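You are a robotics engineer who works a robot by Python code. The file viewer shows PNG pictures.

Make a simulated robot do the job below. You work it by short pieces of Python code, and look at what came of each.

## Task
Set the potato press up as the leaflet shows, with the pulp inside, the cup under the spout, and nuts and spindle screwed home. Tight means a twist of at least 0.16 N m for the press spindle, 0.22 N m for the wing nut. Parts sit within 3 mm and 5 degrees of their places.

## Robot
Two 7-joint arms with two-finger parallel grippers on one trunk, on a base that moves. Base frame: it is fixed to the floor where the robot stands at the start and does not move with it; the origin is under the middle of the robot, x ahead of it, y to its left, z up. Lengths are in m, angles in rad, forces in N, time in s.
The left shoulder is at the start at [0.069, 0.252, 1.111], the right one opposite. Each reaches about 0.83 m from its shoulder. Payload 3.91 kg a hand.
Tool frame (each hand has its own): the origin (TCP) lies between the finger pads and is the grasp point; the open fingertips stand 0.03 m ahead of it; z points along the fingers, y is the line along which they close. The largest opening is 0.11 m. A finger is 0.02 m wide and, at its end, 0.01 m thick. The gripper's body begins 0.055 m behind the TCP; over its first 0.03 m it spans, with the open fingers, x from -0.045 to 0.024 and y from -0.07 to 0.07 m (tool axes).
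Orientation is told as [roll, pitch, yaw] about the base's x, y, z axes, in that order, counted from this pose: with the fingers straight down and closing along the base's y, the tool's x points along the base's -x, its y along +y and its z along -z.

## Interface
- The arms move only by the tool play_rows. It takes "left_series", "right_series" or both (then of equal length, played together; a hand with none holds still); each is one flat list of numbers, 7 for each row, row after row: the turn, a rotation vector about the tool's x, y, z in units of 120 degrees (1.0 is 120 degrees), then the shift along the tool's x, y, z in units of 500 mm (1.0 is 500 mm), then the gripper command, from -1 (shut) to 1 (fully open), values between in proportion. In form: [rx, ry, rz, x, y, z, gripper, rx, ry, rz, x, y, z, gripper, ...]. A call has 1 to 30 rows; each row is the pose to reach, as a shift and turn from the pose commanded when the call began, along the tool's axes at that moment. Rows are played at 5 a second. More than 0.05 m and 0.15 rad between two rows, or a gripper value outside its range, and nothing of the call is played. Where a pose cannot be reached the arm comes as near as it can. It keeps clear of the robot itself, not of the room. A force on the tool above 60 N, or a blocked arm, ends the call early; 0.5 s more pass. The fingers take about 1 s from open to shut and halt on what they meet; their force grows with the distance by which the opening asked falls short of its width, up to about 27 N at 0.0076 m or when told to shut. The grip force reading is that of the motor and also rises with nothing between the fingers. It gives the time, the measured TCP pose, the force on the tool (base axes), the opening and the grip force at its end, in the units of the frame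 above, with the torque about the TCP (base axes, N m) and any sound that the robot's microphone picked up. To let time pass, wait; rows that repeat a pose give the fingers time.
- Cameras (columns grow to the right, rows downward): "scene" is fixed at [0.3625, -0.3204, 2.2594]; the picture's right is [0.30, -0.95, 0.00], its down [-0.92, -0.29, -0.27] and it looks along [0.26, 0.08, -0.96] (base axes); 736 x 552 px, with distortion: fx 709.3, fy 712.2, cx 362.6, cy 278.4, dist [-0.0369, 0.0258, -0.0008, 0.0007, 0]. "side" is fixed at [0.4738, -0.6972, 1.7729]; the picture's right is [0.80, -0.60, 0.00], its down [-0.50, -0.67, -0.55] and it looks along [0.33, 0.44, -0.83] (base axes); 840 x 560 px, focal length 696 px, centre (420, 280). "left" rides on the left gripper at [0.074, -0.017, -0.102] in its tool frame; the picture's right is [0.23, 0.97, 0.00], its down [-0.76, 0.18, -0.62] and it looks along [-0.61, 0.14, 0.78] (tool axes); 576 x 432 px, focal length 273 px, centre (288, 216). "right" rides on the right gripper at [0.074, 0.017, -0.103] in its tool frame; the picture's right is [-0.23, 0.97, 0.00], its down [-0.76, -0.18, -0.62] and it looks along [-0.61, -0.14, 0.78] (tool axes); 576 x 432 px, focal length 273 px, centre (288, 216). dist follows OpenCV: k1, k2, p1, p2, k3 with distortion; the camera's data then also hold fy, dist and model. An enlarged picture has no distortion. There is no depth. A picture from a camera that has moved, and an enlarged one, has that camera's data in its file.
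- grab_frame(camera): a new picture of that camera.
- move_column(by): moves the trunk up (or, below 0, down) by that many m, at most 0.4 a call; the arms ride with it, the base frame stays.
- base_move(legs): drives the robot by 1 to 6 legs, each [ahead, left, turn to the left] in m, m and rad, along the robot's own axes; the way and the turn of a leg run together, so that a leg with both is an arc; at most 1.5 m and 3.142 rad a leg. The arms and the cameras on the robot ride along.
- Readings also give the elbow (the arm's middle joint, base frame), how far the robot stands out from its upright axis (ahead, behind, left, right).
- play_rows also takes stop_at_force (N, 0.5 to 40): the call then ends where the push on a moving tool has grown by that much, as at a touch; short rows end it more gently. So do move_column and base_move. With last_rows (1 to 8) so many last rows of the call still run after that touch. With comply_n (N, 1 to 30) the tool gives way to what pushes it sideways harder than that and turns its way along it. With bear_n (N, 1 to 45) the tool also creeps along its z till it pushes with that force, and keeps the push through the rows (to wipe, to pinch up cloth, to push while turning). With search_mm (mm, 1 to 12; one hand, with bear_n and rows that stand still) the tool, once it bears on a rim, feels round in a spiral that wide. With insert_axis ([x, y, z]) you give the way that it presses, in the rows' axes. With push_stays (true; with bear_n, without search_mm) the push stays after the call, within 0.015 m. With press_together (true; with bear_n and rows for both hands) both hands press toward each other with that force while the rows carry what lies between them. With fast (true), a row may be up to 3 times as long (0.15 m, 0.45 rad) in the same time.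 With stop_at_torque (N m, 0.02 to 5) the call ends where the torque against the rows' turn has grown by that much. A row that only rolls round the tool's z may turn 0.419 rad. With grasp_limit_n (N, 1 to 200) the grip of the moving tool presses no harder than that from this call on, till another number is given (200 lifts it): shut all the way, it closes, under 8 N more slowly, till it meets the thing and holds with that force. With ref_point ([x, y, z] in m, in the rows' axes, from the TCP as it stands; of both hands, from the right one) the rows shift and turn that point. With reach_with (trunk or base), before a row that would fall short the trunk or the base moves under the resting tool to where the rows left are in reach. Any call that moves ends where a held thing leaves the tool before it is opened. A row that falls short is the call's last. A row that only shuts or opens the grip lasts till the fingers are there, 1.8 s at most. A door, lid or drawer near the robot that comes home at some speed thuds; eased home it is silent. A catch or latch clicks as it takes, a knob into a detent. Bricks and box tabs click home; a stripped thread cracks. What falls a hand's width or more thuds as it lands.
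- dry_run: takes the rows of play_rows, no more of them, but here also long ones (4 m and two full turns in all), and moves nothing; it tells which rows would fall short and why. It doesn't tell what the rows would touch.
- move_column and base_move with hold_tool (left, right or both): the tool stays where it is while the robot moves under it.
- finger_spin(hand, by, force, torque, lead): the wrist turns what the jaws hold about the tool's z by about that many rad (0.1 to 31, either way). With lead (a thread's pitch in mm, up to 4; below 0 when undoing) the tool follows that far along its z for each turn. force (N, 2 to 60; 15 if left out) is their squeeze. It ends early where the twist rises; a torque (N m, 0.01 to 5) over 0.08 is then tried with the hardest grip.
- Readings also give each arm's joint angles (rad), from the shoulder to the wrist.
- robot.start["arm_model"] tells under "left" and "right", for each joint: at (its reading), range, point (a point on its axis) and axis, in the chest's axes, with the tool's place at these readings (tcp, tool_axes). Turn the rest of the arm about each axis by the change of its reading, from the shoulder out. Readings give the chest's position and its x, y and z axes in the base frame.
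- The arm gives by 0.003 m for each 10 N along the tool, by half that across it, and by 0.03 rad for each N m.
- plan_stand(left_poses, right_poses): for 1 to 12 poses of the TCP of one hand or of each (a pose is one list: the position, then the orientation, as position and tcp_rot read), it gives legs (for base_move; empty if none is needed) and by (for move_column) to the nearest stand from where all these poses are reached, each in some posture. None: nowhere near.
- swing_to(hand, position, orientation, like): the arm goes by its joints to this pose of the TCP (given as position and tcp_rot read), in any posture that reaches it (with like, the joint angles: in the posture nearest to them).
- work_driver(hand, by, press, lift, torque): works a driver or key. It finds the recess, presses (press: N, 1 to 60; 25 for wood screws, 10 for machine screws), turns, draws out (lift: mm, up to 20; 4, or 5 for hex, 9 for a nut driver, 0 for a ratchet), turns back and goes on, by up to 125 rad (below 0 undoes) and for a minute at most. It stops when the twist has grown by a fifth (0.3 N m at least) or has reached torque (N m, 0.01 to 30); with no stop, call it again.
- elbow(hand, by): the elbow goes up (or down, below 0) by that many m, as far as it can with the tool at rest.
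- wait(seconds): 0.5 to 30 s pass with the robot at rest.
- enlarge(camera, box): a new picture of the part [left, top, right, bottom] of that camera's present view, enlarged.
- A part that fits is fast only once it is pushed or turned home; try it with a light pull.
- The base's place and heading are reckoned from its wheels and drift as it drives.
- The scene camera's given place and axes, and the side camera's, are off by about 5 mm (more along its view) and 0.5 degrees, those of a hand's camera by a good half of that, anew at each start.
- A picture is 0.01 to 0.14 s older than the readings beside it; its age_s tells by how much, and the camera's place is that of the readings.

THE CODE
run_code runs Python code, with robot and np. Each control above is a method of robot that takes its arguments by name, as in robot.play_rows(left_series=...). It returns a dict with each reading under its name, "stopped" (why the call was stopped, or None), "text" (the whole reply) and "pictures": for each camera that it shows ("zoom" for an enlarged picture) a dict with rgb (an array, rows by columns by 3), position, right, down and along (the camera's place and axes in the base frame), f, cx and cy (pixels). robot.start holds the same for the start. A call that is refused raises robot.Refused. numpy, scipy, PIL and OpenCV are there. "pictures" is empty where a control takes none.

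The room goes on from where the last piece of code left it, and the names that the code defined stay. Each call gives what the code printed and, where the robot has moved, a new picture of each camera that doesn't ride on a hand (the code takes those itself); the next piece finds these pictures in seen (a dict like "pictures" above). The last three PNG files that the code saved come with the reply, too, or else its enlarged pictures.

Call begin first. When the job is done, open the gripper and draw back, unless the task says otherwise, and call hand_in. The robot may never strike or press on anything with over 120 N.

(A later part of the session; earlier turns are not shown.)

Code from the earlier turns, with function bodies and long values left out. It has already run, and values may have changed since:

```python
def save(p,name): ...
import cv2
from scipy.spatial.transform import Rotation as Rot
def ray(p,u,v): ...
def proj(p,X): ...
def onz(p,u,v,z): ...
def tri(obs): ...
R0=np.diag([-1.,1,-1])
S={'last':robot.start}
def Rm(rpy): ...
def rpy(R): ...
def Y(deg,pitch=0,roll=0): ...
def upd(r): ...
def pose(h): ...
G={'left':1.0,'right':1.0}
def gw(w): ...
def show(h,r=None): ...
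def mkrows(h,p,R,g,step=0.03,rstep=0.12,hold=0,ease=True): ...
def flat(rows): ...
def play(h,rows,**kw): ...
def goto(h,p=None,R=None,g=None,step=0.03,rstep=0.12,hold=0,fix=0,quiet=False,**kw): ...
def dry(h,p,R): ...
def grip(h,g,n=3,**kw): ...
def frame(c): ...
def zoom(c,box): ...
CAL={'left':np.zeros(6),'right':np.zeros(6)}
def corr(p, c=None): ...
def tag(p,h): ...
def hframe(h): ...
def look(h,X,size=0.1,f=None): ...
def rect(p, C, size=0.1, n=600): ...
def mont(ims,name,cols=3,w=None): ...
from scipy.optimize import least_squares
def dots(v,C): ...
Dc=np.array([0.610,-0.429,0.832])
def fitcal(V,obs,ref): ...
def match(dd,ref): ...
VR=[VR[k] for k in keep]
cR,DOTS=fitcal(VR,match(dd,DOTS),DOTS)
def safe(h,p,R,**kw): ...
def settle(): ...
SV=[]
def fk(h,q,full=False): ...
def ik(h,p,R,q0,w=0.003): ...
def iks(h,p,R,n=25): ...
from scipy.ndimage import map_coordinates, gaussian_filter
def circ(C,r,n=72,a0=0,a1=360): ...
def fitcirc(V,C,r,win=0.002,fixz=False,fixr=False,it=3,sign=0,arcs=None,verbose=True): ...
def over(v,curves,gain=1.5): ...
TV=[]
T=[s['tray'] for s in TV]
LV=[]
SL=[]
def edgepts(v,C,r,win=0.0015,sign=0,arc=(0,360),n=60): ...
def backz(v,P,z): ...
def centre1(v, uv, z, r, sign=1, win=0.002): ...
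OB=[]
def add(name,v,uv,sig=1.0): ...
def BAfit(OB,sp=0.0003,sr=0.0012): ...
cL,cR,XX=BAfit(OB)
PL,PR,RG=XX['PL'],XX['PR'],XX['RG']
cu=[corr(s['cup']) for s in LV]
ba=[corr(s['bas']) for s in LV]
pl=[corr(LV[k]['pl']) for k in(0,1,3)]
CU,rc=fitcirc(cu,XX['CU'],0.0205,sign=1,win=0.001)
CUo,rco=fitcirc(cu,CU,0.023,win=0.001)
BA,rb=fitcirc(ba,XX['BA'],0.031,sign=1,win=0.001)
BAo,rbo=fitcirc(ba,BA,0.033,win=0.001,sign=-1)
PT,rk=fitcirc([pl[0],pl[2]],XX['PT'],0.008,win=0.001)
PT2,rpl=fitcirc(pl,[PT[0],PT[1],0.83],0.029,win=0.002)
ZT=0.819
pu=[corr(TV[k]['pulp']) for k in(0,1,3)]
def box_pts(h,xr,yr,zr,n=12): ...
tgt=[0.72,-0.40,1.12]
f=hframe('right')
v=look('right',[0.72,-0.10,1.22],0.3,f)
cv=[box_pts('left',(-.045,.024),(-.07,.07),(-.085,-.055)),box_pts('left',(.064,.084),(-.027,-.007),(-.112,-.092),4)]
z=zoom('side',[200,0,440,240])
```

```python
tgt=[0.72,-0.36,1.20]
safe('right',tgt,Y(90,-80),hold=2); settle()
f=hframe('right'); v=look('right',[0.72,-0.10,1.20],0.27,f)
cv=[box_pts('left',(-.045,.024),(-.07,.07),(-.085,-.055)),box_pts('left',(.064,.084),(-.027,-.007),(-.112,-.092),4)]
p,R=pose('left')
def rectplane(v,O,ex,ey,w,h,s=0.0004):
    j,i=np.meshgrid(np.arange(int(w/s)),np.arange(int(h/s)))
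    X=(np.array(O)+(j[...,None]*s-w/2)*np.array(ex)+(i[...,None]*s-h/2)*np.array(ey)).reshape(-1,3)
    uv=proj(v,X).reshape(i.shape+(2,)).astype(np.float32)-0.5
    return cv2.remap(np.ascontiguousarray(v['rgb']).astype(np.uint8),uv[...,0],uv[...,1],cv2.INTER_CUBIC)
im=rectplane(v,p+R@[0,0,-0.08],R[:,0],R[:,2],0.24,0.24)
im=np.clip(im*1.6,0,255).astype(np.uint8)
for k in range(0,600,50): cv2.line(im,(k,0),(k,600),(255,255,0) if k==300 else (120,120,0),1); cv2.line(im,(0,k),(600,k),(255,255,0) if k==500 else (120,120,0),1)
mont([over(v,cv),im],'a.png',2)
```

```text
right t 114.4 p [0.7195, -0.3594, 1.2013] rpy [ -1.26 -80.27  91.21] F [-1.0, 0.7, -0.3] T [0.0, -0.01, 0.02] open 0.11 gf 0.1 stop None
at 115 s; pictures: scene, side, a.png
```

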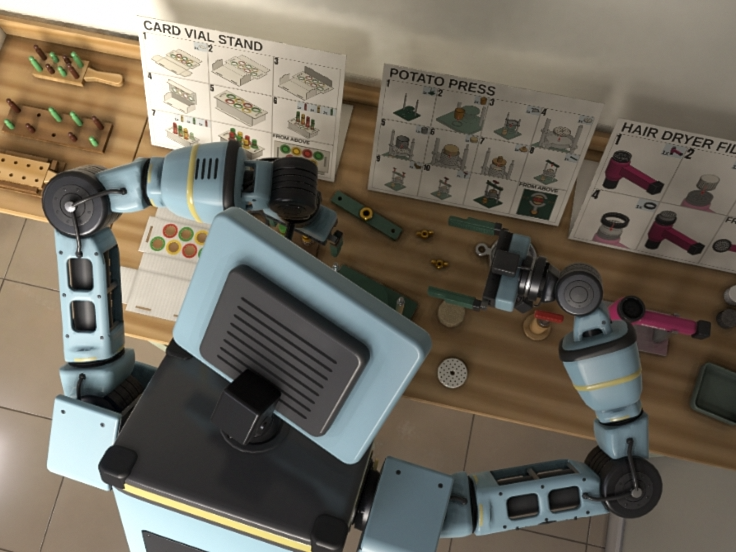

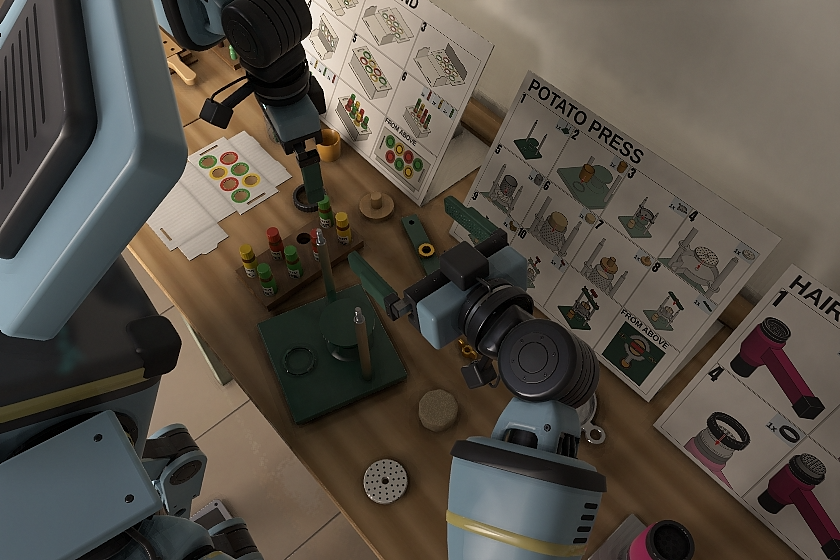

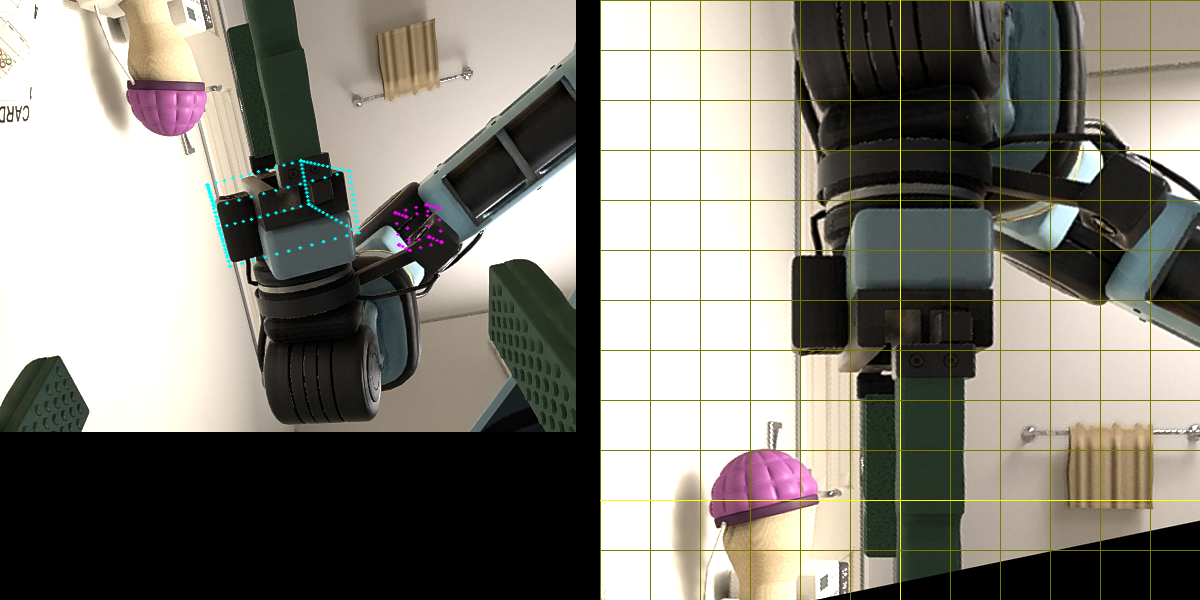

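```python
safe('right',[0.74,-0.48,1.08],Y(60))
safe('left',[0.84,0.10,1.05],Y(0),g=gw(0.07))
safe('left',[0.8785,0.1323,0.915],Y(0),hold=1,fix=2); settle()
v=look('left',[0.8785,0.1323,0.85],0.11)
C,r_=fitcirc([v],[0.8785,0.1323,0.864],0.023,win=0.0015,fixz=True)
C2,r2_=fitcirc([v],[0.8785,0.1323,0.864],0.0207,win=0.001,fixz=True)
mont([hframe('left'),over(v,[circ(C,r_),circ(C2,r2_),circ([C[0],C[1],0.82],0.019)],1)],'a.png',2)
```

```text
right t 118.1 p [0.7391, -0.4791, 1.081] rpy [-0.29  0.23 60.28] F [-0.8, -0.2, 1.7] T [0.01, 0.01, -0.02] open 0.11 gf 0.1 stop None
left t 120.5 p [0.8407, 0.1003, 1.0495] rpy [-0.29  0.29 -0.11] F [-0.7, -0.6, 0.3] T [-0.03, -0.01, 0.0] open 0.07 gf 0.0 stop None
left t 123.1 p [0.879, 0.1316, 0.9159] rpy [-0.17 -0.23 -0.06] F [0.3, 0.2, -0.5] T [-0.03, -0.01, 0.05] open 0.07 gf 0.0 stop None
circle [0.8783 0.1322 0.864 ] r 0.02205 med 0.127 n 83
circle [0.8788 0.1324 0.864 ] r 0.02149 med 0.156 n 75
at 124 s; pictures: scene, side, a.png
```

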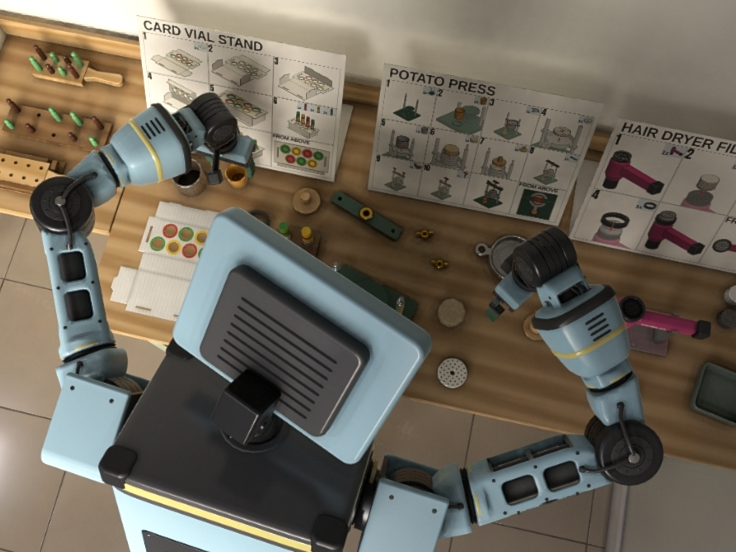

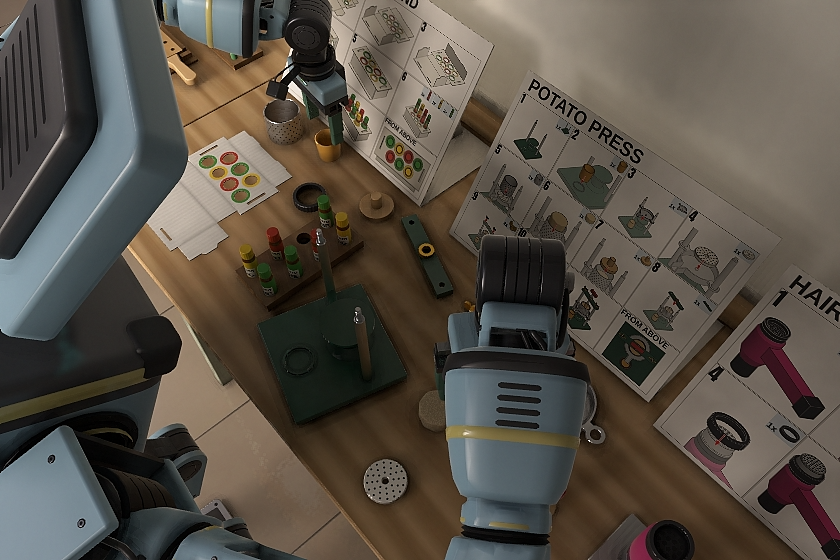

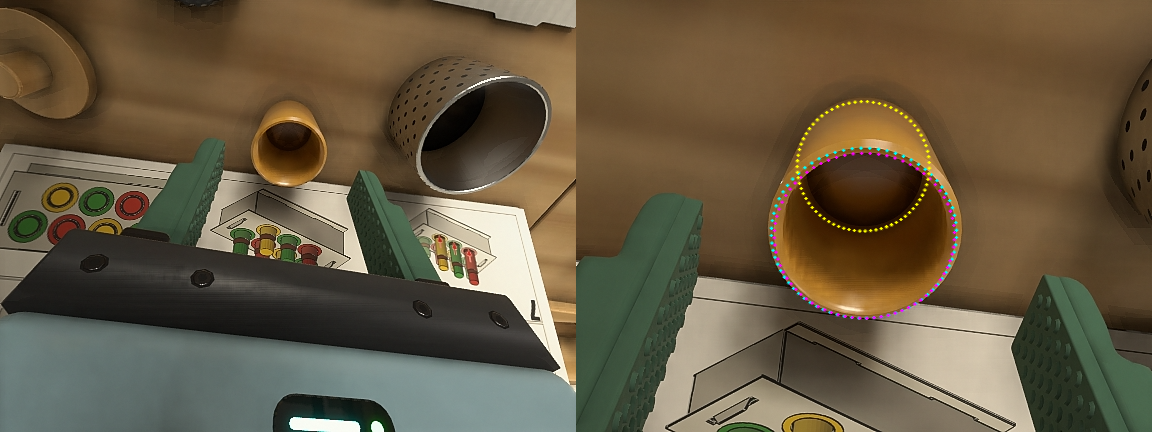

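```python
def rel(h,d=(0,0,0),w=(0,0,0),n=1,hold=1,quiet=False,**kw):
    # shift d and turn w given in base axes
    p0,Rc=pose(h); dd_=Rc.T@np.array(d,float); ww=Rc.T@np.array(w,float)
    rows=[list(ww*i/n/np.radians(120))+list(dd_*i/n/0.5)+[G[h]] for i in range(1,n+1)]; rows+=[rows[-1]]*hold
    r=play(h,rows,**kw)
    if not quiet or r['stopped']: show(h)
    return r
print(pose('left')[0])
for d in [(0,0,-0.01),(0,0,-0.01),(0,0.001,0),(0,0,0),(-0.001,0,0),(0,0,-0.01)]:
    rel('left',d)
settle(); show('left')
```

```text
[0.879  0.1316 0.916 ]
left t 124.2 p [0.8787, 0.1314, 0.9054] rpy [-0.17 -0.23 -0.06] F [0.3, 0.8, 0.1] T [-0.04, 0.04, 0.0] open 0.07 gf 0.1 stop None
left t 124.8 p [0.8765, 0.1339, 0.8957] rpy [-0.06 -0.11 -0.06] F [-0.4, 0.0, -0.8] T [0.02, 0.0, 0.01] open 0.07 gf 0.0 stop None
left t 125.2 p [0.8755, 0.1332, 0.896] rpy [-0.06 -0.11 -0.06] F [0.0, 0.0, 0.4] T [0.0, 0.0, 0.0] open 0.07 gf 0.1 stop None
left t 125.7 p [0.8756, 0.1333, 0.8961] rpy [-0.06 -0.11 -0.06] F [0.1, -0.4, -0.1] T [0.0, -0.01, 0.03] open 0.07 gf 0.0 stop None
left t 126.2 p [0.8759, 0.1326, 0.8958] rpy [-0.06 -0.11 -0.06] F [-0.2, 0.4, 0.3] T [-0.03, 0.01, -0.02] open 0.07 gf 0.1 stop None
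left t 126.8 p [0.8772, 0.1327, 0.8859] rpy [0. 0. 0.] F [0.5, 0.1, 0.4] T [0.02, -0.02, -0.02] open 0.07 gf 0.1 stop None
left t 127.3 p [0.877, 0.1326, 0.8862] rpy [ 0.   -0.11  0.  ] F [-0.2, 0.5, 0.1] T [0.01, -0.02, 0.03] open 0.07 gf 0.1 stop None
at 127 s; pictures: scene, side
```

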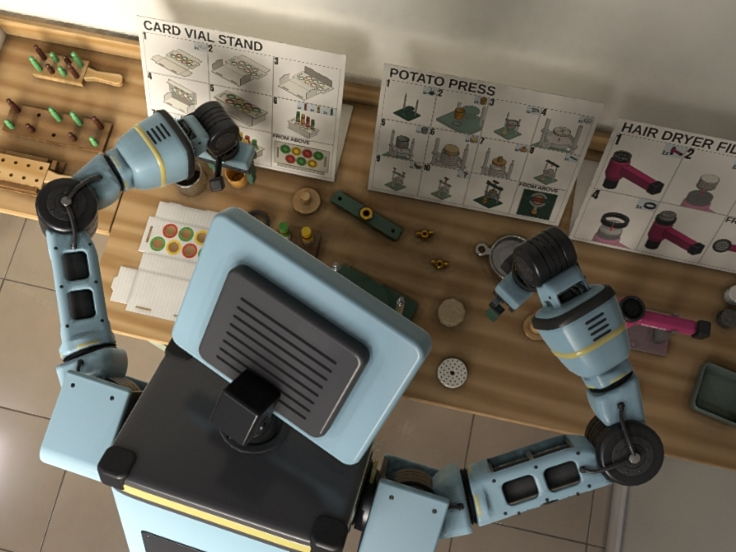

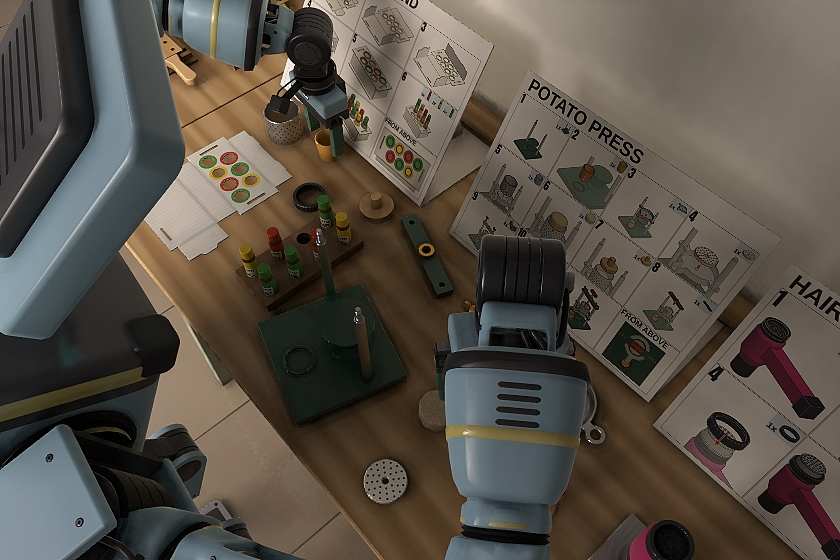

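```python
def cupseen():
    v=look('left',[0.8785,0.1323,0.86],0.08)
    C,r_=fitcirc([v],[0.8785,0.1323,0.864],0.022,win=0.0015,fixz=True,verbose=False,arcs=[(120,240)]) if 0 else (None,None)
    return v
def shift_est(v0,v1,C,size=0.04):
    a=cv2.cvtColor(rect(v0,C,size,400),cv2.COLOR_RGB2GRAY).astype(np.float32); b=cv2.cvtColor(rect(v1,C,size,400),cv2.COLOR_RGB2GRAY).astype(np.float32)
    res=cv2.matchTemplate(b,a[40:-40,40:-40],cv2.TM_CCOEFF_NORMED); _,mx,_,loc=cv2.minMaxLoc(res)
    return np.array([-(loc[1]-40),-(loc[0]-40)])*size/400,mx
v0=cupseen(); p00=pose('left')[0].copy(); cum=np.zeros(3)
for d in [(0.001,0,0),(0.001,0,0),(0,0,0),(0,-0.001,0),(0,-0.001,0),(-0.002,0,0),(0,0.002,0),(0,0,0.005),(0,0,-0.005)]:
    rel('left',d,quiet=True,hold=2); cum+=d; settle()
    v=cupseen(); s,mx=shift_est(v0,v,[0.866,0.1323,0.864],0.04)
    m=pose('left')[0]-p00
    print('cmd',cum*1000,'read',m*1000,'true xy',(m[:2]-s)*1000,round(mx,2),S['last']['chest position'])
```

```text
cmd [1. 0. 0.] read [1.4 0.  0.4] true xy [2.  0.2] 1.0 [0.3214, -0.1464, 1.1365]
cmd [2. 0. 0.] read [ 1.5  1.1 -0.1] true xy [1.4 1.7] 0.99 [0.3214, -0.1464, 1.1365]
cmd [2. 0. 0.] read [ 1.5  1.2 -0.1] true xy [1.4 1.8] 0.99 [0.3214, -0.1464, 1.1365]
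cmd [ 2. -1.  0.] read [ 2.1 -0.8 -0.2] true xy [ 2.8 -0.3] 0.99 [0.3214, -0.1464, 1.1365]
cmd [ 2. -2.  0.] read [ 0.7 -1.6 -1. ] true xy [ 2.6 -1.6] 0.99 [0.3214, -0.1464, 1.1365]
cmd [ 0. -2.  0.] read [-0.6 -1.8 -0.5] true xy [-0.1 -0.4] 0.99 [0.3214, -0.1464, 1.1365]
cmd [0. 0. 0.] read [-0.3  1.  -1.2] true xy [-1.3  0.9] 1.0 [0.3214, -0.1464, 1.1365]
cmd [0. 0. 5.] read [-0.5  0.7  5. ] true xy [-0.2  1.2] 1.0 [0.3214, -0.1464, 1.1365]
cmd [0. 0. 0.] read [-0.4  1.2  1.5] true xy [-0.2  1.8] 1.0 [0.3214, -0.1464, 1.1365]
at 138 s; pictures: scene, side, 303_zoom.png, 307_zoom.png, 311_zoom.png
```

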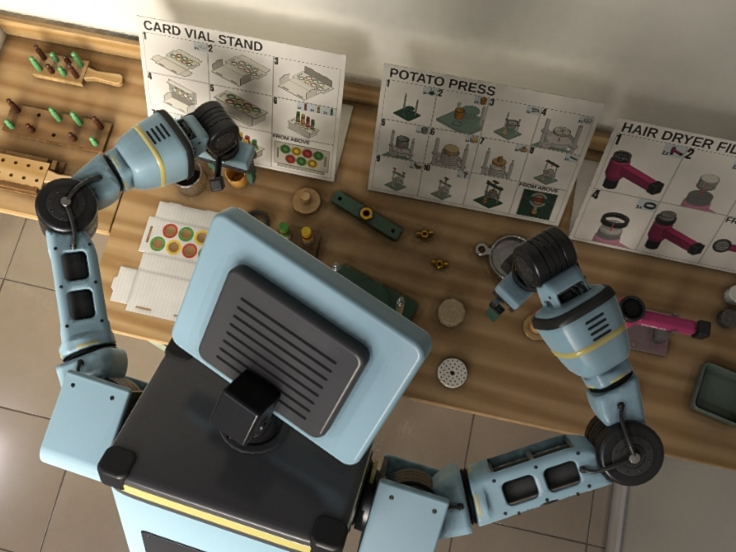

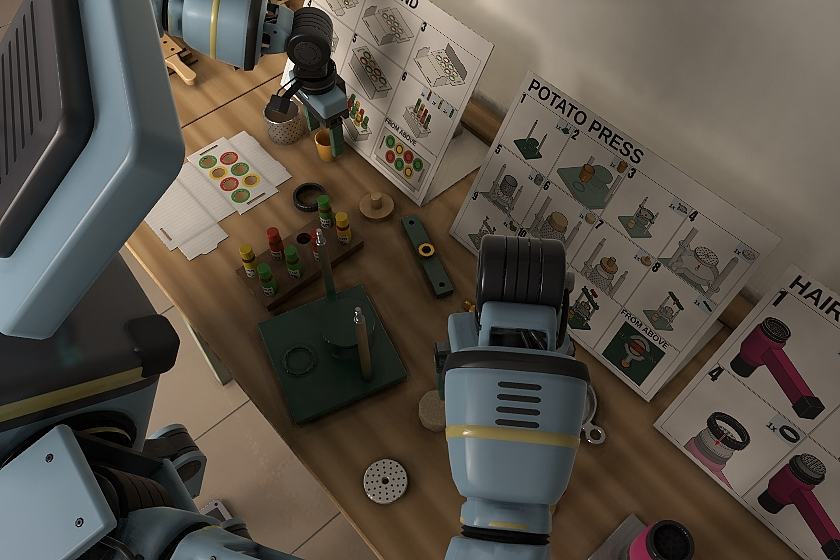

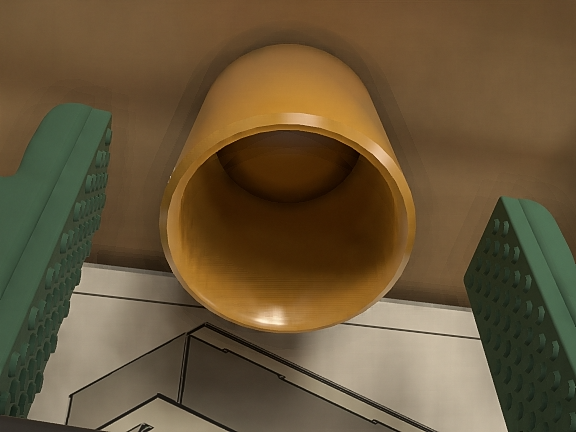

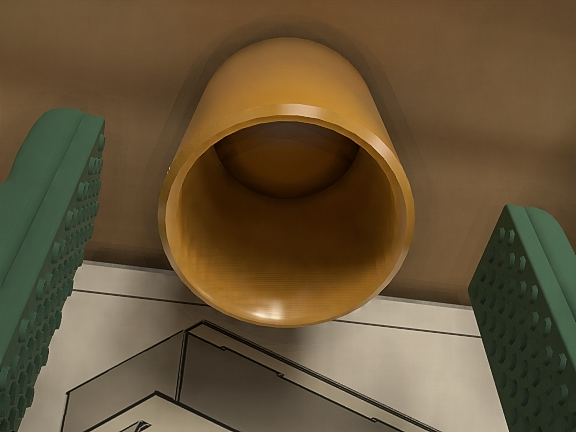

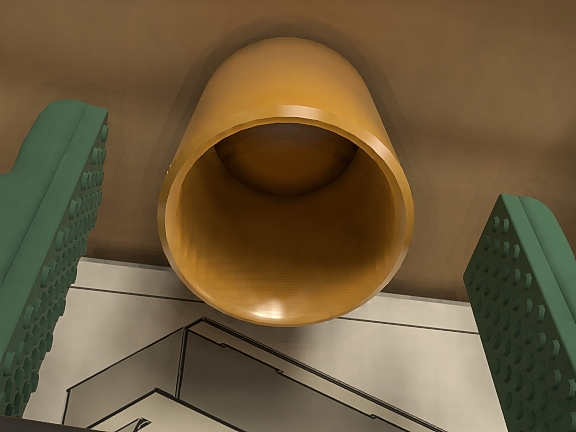

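```python
CMD={h:[*pose(h),1] for h in('left','right')}
def sync(h): CMD[h]=[*pose(h),1]
def mkrows(h,p,R,g,step=0.03,rstep=0.12,hold=0):
    p0,Rc,_=CMD[h]
    d=Rc.T@(np.array(p,float)-p0); w=Rot.from_matrix(Rc.T@R).as_rotvec()
    n=max(1,int(np.ceil(max(np.linalg.norm(d)/step,np.linalg.norm(w)/rstep)-1e-6)))
    rows=[list(w*(i/n)/np.radians(120))+list(d*(i/n)/0.5)+[g] for i in range(1,n+1)]
    return rows+[rows[-1]]*hold
def play(h,rows,**kw):
    r=upd(robot.play_rows(**{h+'_series':flat(rows)},**kw))
    p0,Rc,n=CMD[h]; last=np.array(rows[-1])
    p=p0+Rc@(last[3:6]*0.5); R=Rc@Rot.from_rotvec(last[:3]*np.radians(120)).as_matrix()
    pm,Rme=pose(h); F=np.linalg.norm(r[h+'_contact_force'])
    if r['stopped'] or 'comply_n' in kw or 'bear_n' in kw or np.linalg.norm(pm-p)>0.005: sync(h)
    elif F>4 or np.abs(last[:6]).max()==0: CMD[h]=[p,R,n]
    else:
        k=max(1/(n+1),0.2); dw=Rot.from_matrix(Rme@R.T).as_rotvec()
        CMD[h]=[p+k*(pm-p),Rot.from_rotvec(k*dw).as_matrix()@R,n+1]
    return r
def goto(h,p=None,R=None,g=None,step=0.03,rstep=0.12,hold=0,quiet=False,**kw):
    p=CMD[h][0] if p is None else np.array(p,float); R=CMD[h][1] if R is None else R
    if g is not None: G[h]=g
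    for it in range(10):
        rows=mkrows(h,p,R,G[h],step,rstep,hold)
        r=play(h,rows[:30],**kw)
        if len(rows)<=30 or r['stopped']: break
    if not quiet or r['stopped']: show(h)
    return r
CMD['left']=[p00+[-0.0002,0.0008,0],Y(0),5]
goto('left',[0.8785,0.1323,0.874],Y(0),step=0.006,hold=1,stop_at_force=6)
grip('left',-1,n=5,grasp_limit_n=10)
goto('left',[0.8785,0.1323,0.90],step=0.008)
goto('left',[0.86,0.125,0.99],step=0.02,hold=1); settle(); show('left')
p,R=pose('left'); v=look('left',p+[0,0,-0.03],0.1)
mont([hframe('left'),over(v,[circ(p+[0,0,-0.010],0.022),circ(p+[0,0,-0.054],0.019)],1)],'a.png',2)
```

```text
left t 139.1 p [0.8782, 0.1323, 0.8747] rpy [0. 0. 0.] F [0.8, -0.1, 0.9] T [-0.01, -0.01, -0.04] open 0.07 gf 0.0 stop None
left t 142.4 p [0.8782, 0.1322, 0.8748] rpy [0. 0. 0.] F [0.0, 0.3, 0.0] T [0.02, 0.02, -0.02] open 0.0447 gf 7.9 stop None
left t 143.7 p [0.8785, 0.1337, 0.9006] rpy [-0.17  0.23 -0.06] F [0.5, -0.2, 0.2] T [-0.01, 0.01, 0.01] open 0.0381 gf 0.1 stop None
left t 144.7 p [0.879, 0.1333, 0.9005] rpy [-0.29  0.23 -0.11] F [-0.2, 0.7, 0.8] T [-0.01, -0.02, -0.03] open 0.0224 gf 0.1 stop stopped in row 1 (left hand): the held thing left the tool; the commanded pose is now the measured one
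left t 145.6 p [0.8785, 0.1332, 0.9008] rpy [-0.17  0.34 -0.11] F [-0.8, -0.4, -0.3] T [0.02, 0.02, 0.02] open 0.0108 gf 0.0 stop None
at 146 s; pictures: scene, side, a.png
```

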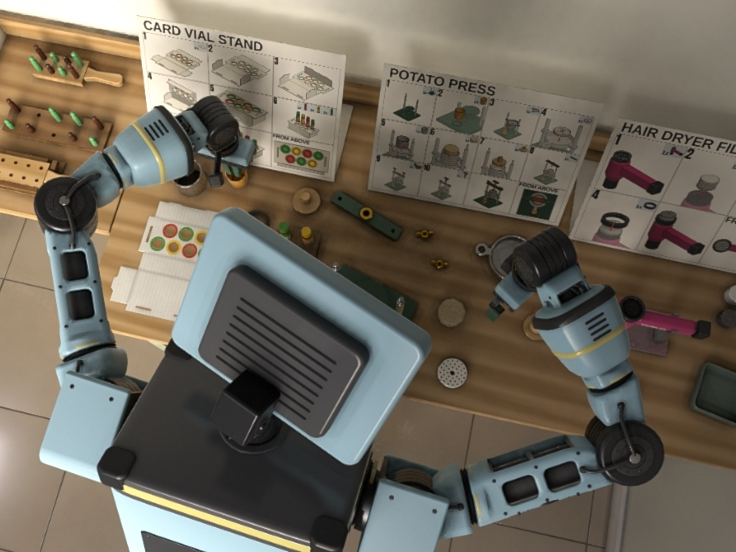

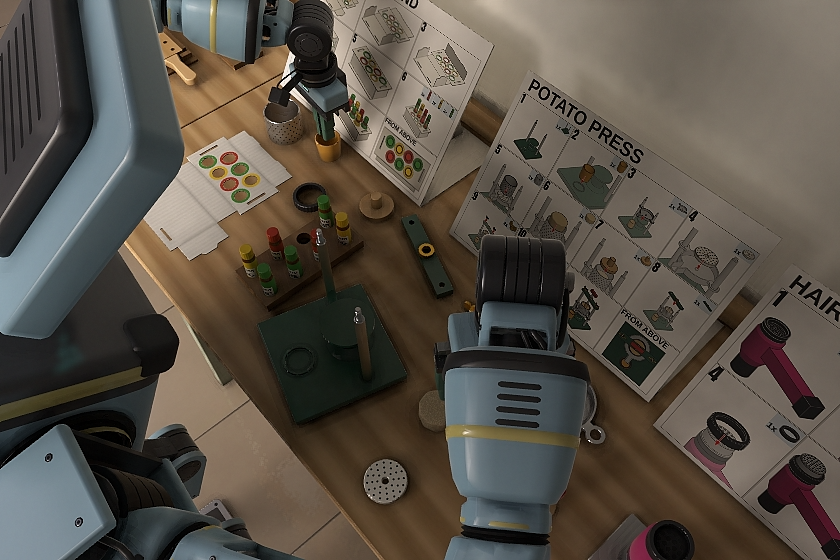

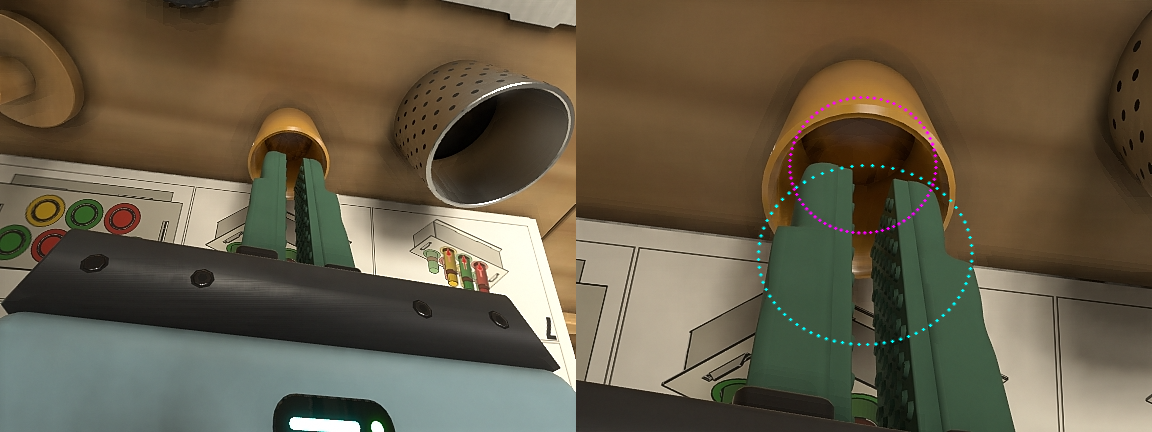

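```python
def show(h,r=None):
    r=r or S['last']
    snd=[l for l in r['text'].split('\n') if 'sound' in l.lower() or 'heard' in l.lower() or 'micro' in l.lower()]
    print(h,'t',r['time_s'],'p',r[h+'_position'],'rpy',np.degrees(r[h+'_tcp_rot']).round(1),'F',r[h+'_contact_force'],'T',r[h+'_torque'],'open',r[h+'_opening'],'gf',r[h+'_grasp_force'],'stop',r.get('stopped'),*snd)
r=grip('left',gw(0.07),n=3); print(r['text'])
settle()
v=look('left',[0.8785,0.1323,0.85],0.09)
C,r_=fitcirc([v],[0.8785,0.1323,0.864],0.022,win=0.002,fixz=True)
mont([over(v,[circ(C,r_),circ([0.8785,0.1323,0.82],0.019)],1)],'a.png',1)
```

```text
left t 147.2 p [0.8785, 0.1332, 0.9009] rpy [-0.2  0.3 -0.1] F [0.0, -0.1, -0.1] T [0.01, 0.04, 0.03] open 0.0701 gf 0.1 stop None
time_s: 147.2
left_position: [0.8785, 0.1332, 0.9009]
left_tcp_rot: [-0.003, 0.006, -0.002]
left_contact_force: [0.0, -0.1, -0.1]
left_mean force: [-0.06, -0.12, -0.13]
left_torque: [0.01, 0.04, 0.03]
left_opening: 0.0701
left_grasp_force: 0.1
left_joint angles: [2.203, 0.644, -1.951, 1.318, 1.77, -1.326, 0.62]
left_elbow: [0.6195, 0.2835, 1.162]
right_position: [0.7403, -0.4789, 1.0814]
right_tcp_rot: [-0.005, 0.001, 1.054]
right_contact_force: [0.9, 0.4, 0.3]
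right_mean force: [0.09, 0.06, -0.04]
right_torque: [0.0, 0.01, -0.01]
right_opening: 0.11
right_grasp_force: 0.1
right_joint angles: [2.307, 1.072, -1.461, 1.861, 1.787, -1.854, -0.222]
right_elbow: [0.5203, -0.6741, 1.1792]
left joints allow a turn about the tool's z of: [3.491, -2.443]
trunk travel left (down, up): [-0.392, 0.122]
robot x, y, heading: [0.2749, -0.1473, 0.003]
stands out: [0.658, 0.294, 0.507, 0.6]
chest position: [0.3208, -0.1471, 1.1384]
chest axes: [[0.887, 0.0027, -0.4617], [-0.003, 1.0, 0.0], [0.4617, 0.0014, 0.887]]
circle [0.8797 0.1326 0.864 ] r 0.02166 med 0.191 n 81
at 148 s; pictures: scene, side, a.png
```

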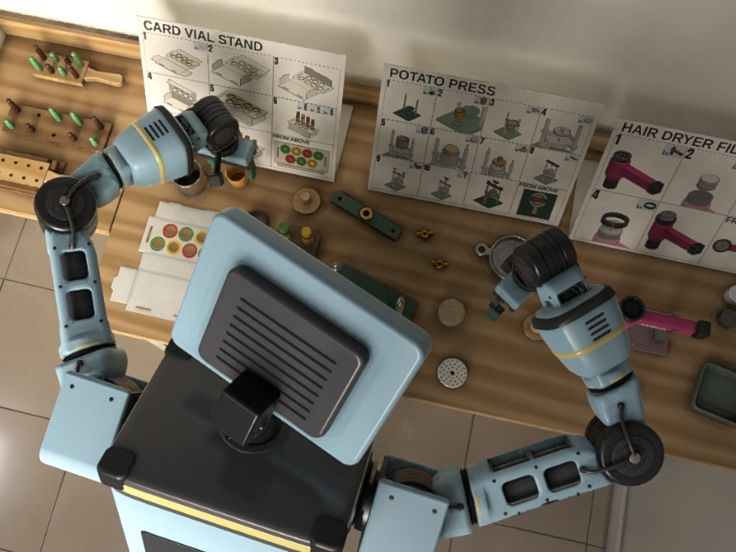

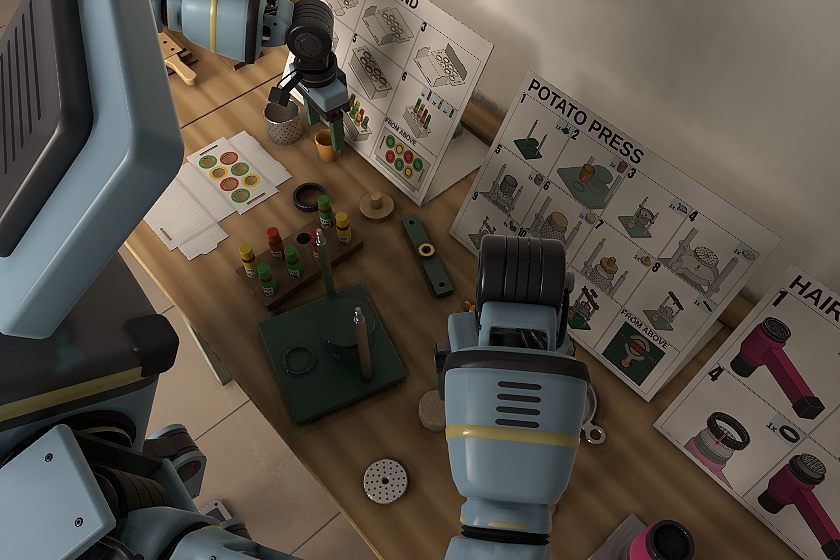

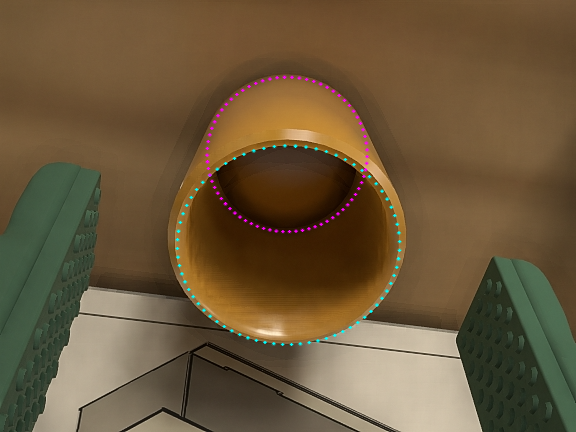

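```python
goto('left',[0.8788,0.1324,0.860],Y(0),step=0.008,hold=1,stop_at_force=6)
r=grip('left',-1,n=5,grasp_limit_n=18); r=settle(); show('left'); print(r['left_mean force'])
ims=[look('left',[0.8785,0.1323,0.84],0.09)]
for z in(0.863,0.868):
    goto('left',[0.8788,0.1324,z],step=0.003,hold=1); r=settle(); show('left'); print(r['left_mean force'])
    ims.append(look('left',[0.8785,0.1323,0.84],0.09))
mont(ims,'a.png',3)
```

```text
left t 149.8 p [0.8774, 0.1316, 0.859] rpy [-0.2  0.3 -0.1] F [-0.3, -0.2, -0.2] T [-0.03, -0.02, -0.02] open 0.0701 gf 0.1 stop None
left t 151.9 p [0.8773, 0.1306, 0.8599] rpy [ 0.1  0.  -0.1] F [-0.4, -0.1, 0.4] T [0.01, -0.03, -0.02] open 0.044 gf 15.8 stop None
left t 152.4 p [0.8773, 0.1306, 0.8599] rpy [ 0.1  0.  -0.1] F [-0.4, -0.5, -0.1] T [-0.02, 0.01, -0.04] open 0.044 gf 15.8 stop None
[0.08, 0.11, -0.01]
left t 153.2 p [0.8785, 0.132, 0.8628] rpy [ 0.1  0.  -0.1] F [0.1, -0.2, -0.3] T [-0.01, -0.01, 0.01] open 0.044 gf 15.4 stop None
left t 153.7 p [0.8785, 0.1319, 0.8627] rpy [ 0.1  0.  -0.1] F [-0.4, 0.3, -0.3] T [0.01, 0.03, -0.02] open 0.044 gf 15.5 stop None
[-0.22, -0.55, -0.21]
left t 154.4 p [0.8793, 0.1322, 0.868] rpy [ 0.   0.  -0.1] F [-0.6, 0.3, -0.5] T [0.0, 0.0, -0.03] open 0.044 gf 15.1 stop None
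left t 154.9 p [0.8792, 0.1321, 0.8679] rpy [ 0.1  0.  -0.1] F [0.4, 0.3, -0.4] T [-0.01, -0.01, 0.03] open 0.044 gf 15.8 stop None
[-0.06, -0.39, -0.21]
at 155 s; pictures: scene, side, a.png
```

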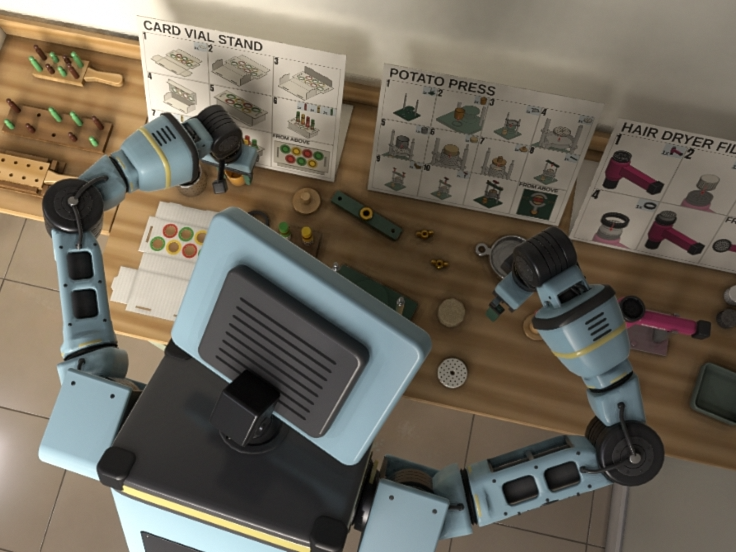

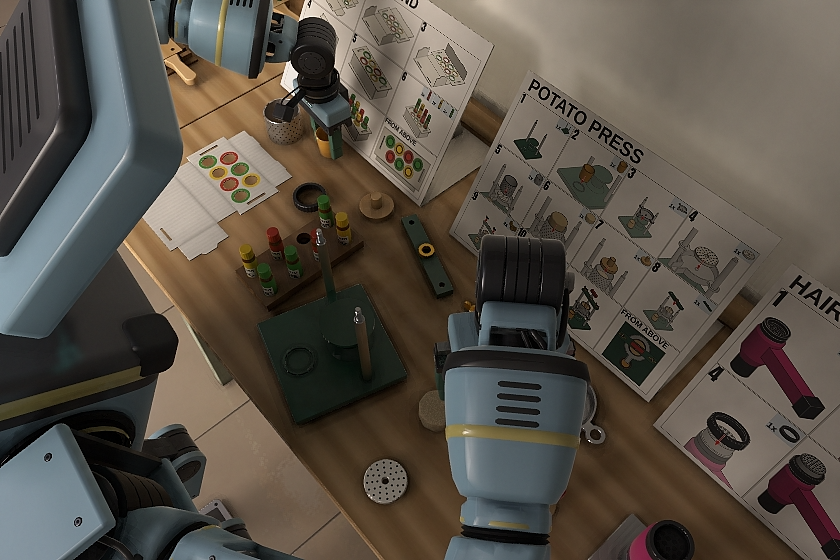

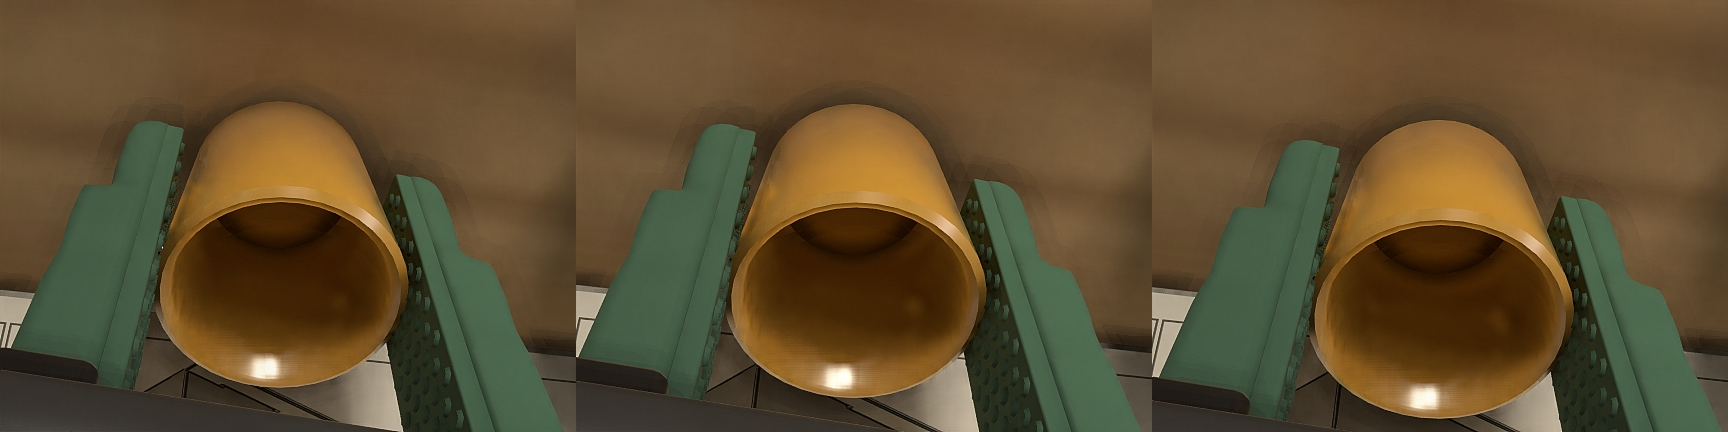

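```python
def toolview(v):
    # same picture, expressed in the tool frame flipped so that z is up (x,y as for yaw 0), TCP at origin
    M=R0@v['Rt'].T; q={k:v[k] for k in('rgb','f','cx','cy')}
    q['position']=M@(v['position']-v['tcp'])
    for k in('right','down','along'): q[k]=M@v[k]
    return q
def tlook(h,off,size):
    p,R=pose(h); return toolview(look(h,p+R@R0@np.array(off,float),size))
tv=[toolview(v) for v in ims]
goto('left',[0.8788,0.1324,0.878],step=0.005,hold=1); settle(); tv.append(tlook('left',[0,0,-0.02],0.09))
upd(robot.wait(seconds=2)); show('left'); tv.append(tlook('left',[0,0,-0.02],0.09))
mont([over(v,[circ([0.0015,0.001,0.004],0.022),circ([0.0015,0.001,-0.04],0.019)],1) for v in tv],'a.png',3)
```

```text
left t 155.8 p [0.8788, 0.1317, 0.8789] rpy [ 0.1  0.  -0.1] F [-0.5, -0.3, -0.4] T [-0.02, -0.02, -0.02] open 0.044 gf 15.8 stop None
left t 158.3 p [0.8789, 0.1317, 0.8787] rpy [ 0.1  0.  -0.1] F [0.1, 0.2, -1.4] T [0.03, -0.03, -0.02] open 0.044 gf 15.1 stop None
at 158 s; pictures: scene, side, a.png
```

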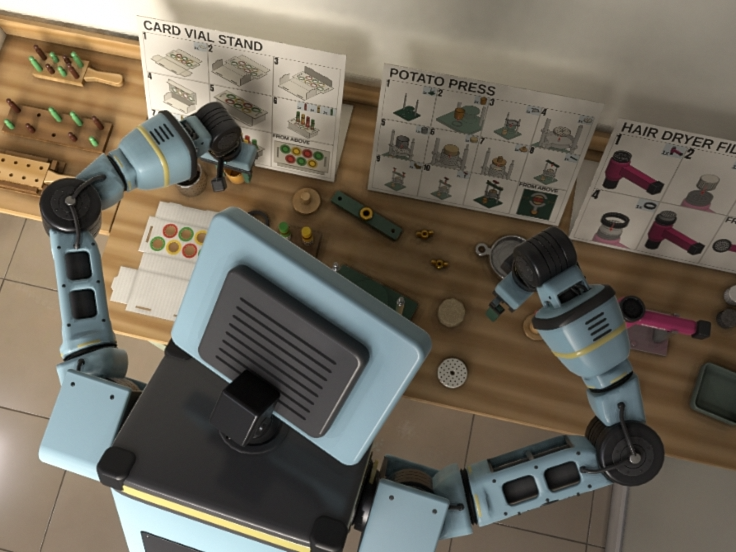

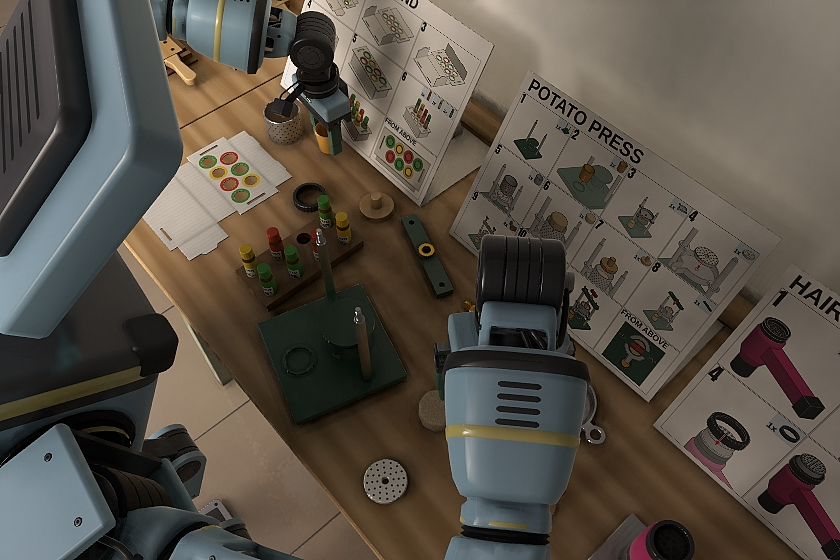

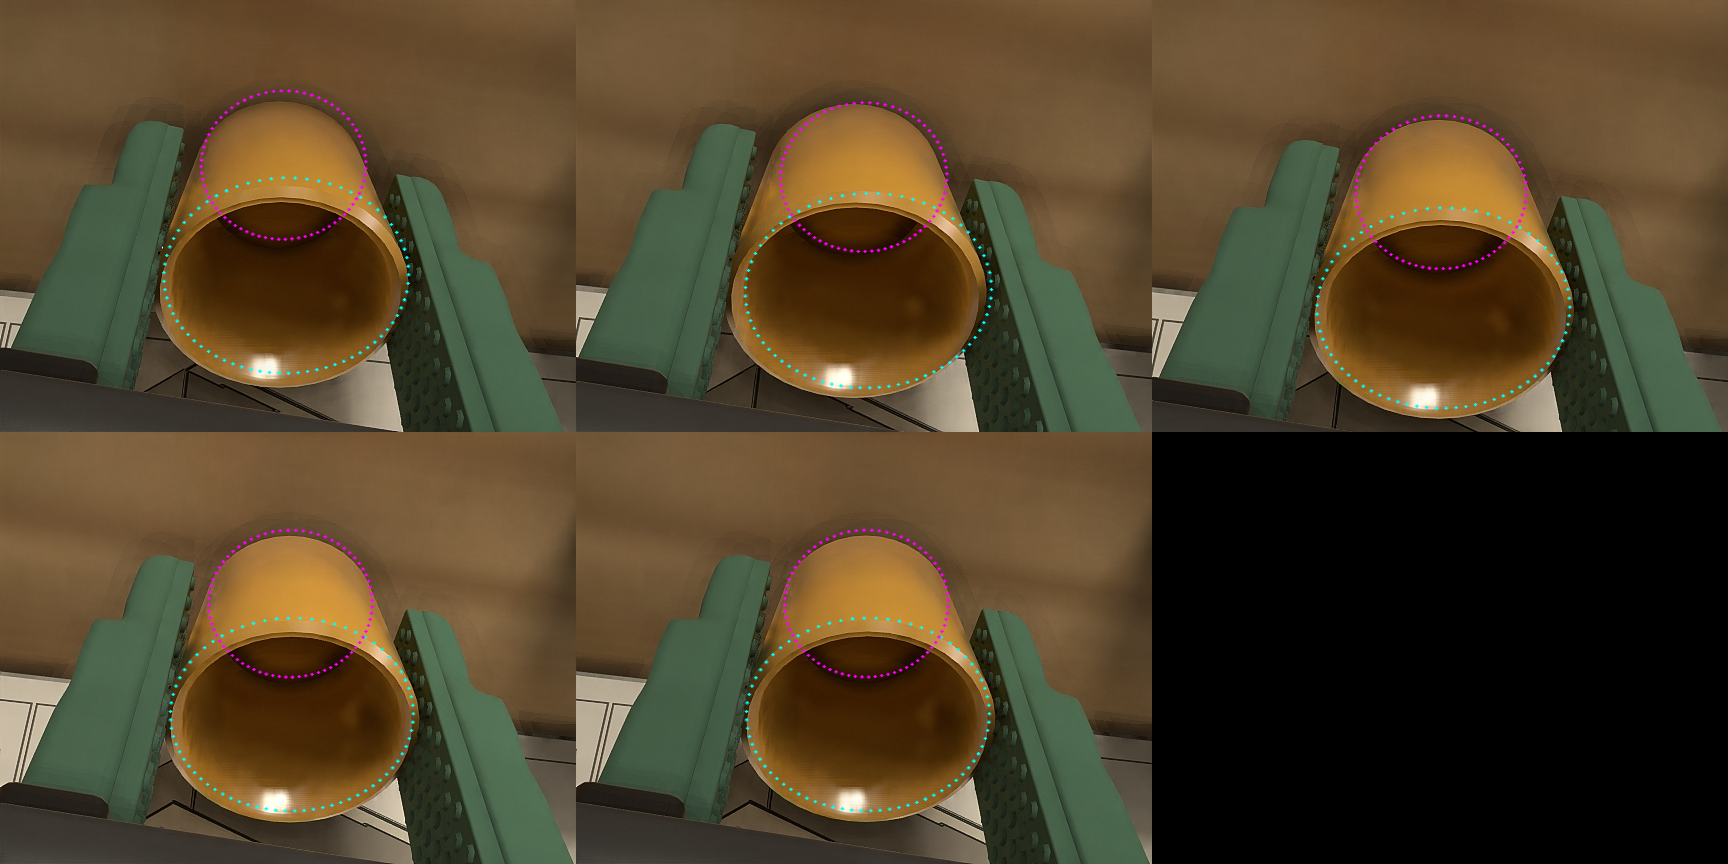

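```python
allv={'right':VR+[s['f'] for s in SV+TV],'left':[s['f'] for s in LV+SL]+ims}
MOUNT={}
for h,vs in allv.items():
    P=np.array([v['Rt'].T@(v['raw']['position']-v['tcp']) for v in vs])
    Q=Rot.from_matrix([v['Rt'].T@np.c_[v['raw']['right'],v['raw']['down'],v['raw']['along']] for v in vs]); Qm=Q.mean()
    print(h,P.mean(0),P.std(0),(Q*Qm.inv()).as_rotvec().std(0),len(vs))
    MOUNT[h]=(P.mean(0),Qm.as_matrix())
def toolview(v):
    h=v['hand']; c=CAL[h]; P,Q=MOUNT[h]; Q=R0@Rot.from_rotvec(c[3:]).as_matrix()@Q
    q={k:v[k] for k in('rgb','f','cx','cy')}; q['position']=R0@(P+c[:3]); q['right'],q['down'],q['along']=Q.T
    return q
goto('left',[0.870,0.128,0.93],step=0.01)
goto('left',[0.84,0.10,1.0],step=0.02,hold=1); settle()
v=tlook('left',[0,0,-0.02],0.09)
C,r_=fitcirc([v],[0.002,0.000,0.005],0.0225,win=0.002,fixz=True)
Cb,rb_=fitcirc([v],[0.002,0.000,-0.040],0.019,win=0.002,fixz=True,fixr=True,arcs=[(110,250)])
mont([over(v,[circ(C,r_),circ(Cb,0.019)],1)],'a.png',1)
```

```text
right [ 0.0742  0.0174 -0.1022] [0.0008 0.0008 0.0006] [0.0012 0.0017 0.0011] 18
left [ 0.0738 -0.0174 -0.103 ] [0.0008 0.0008 0.0009] [0.0009 0.0008 0.0013] 10
left t 159.9 p [0.869, 0.1279, 0.9328] rpy [ 0.   0.  -0.1] F [-0.2, 0.3, -0.6] T [0.0, -0.01, 0.0] open 0.044 gf 16.4 stop None
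left t 161.3 p [0.8405, 0.0996, 1.0004] rpy [ 0.1  0.  -0.1] F [0.4, 0.0, -0.3] T [-0.02, -0.02, 0.0] open 0.044 gf 15.7 stop None
circle [0.0032 0.0004 0.005 ] r 0.02191 med 0.029 n 81
circle [ 0.0025  0.0004 -0.04  ] r 0.019 med 0.11 n 84
at 162 s; pictures: scene, side, a.png
```

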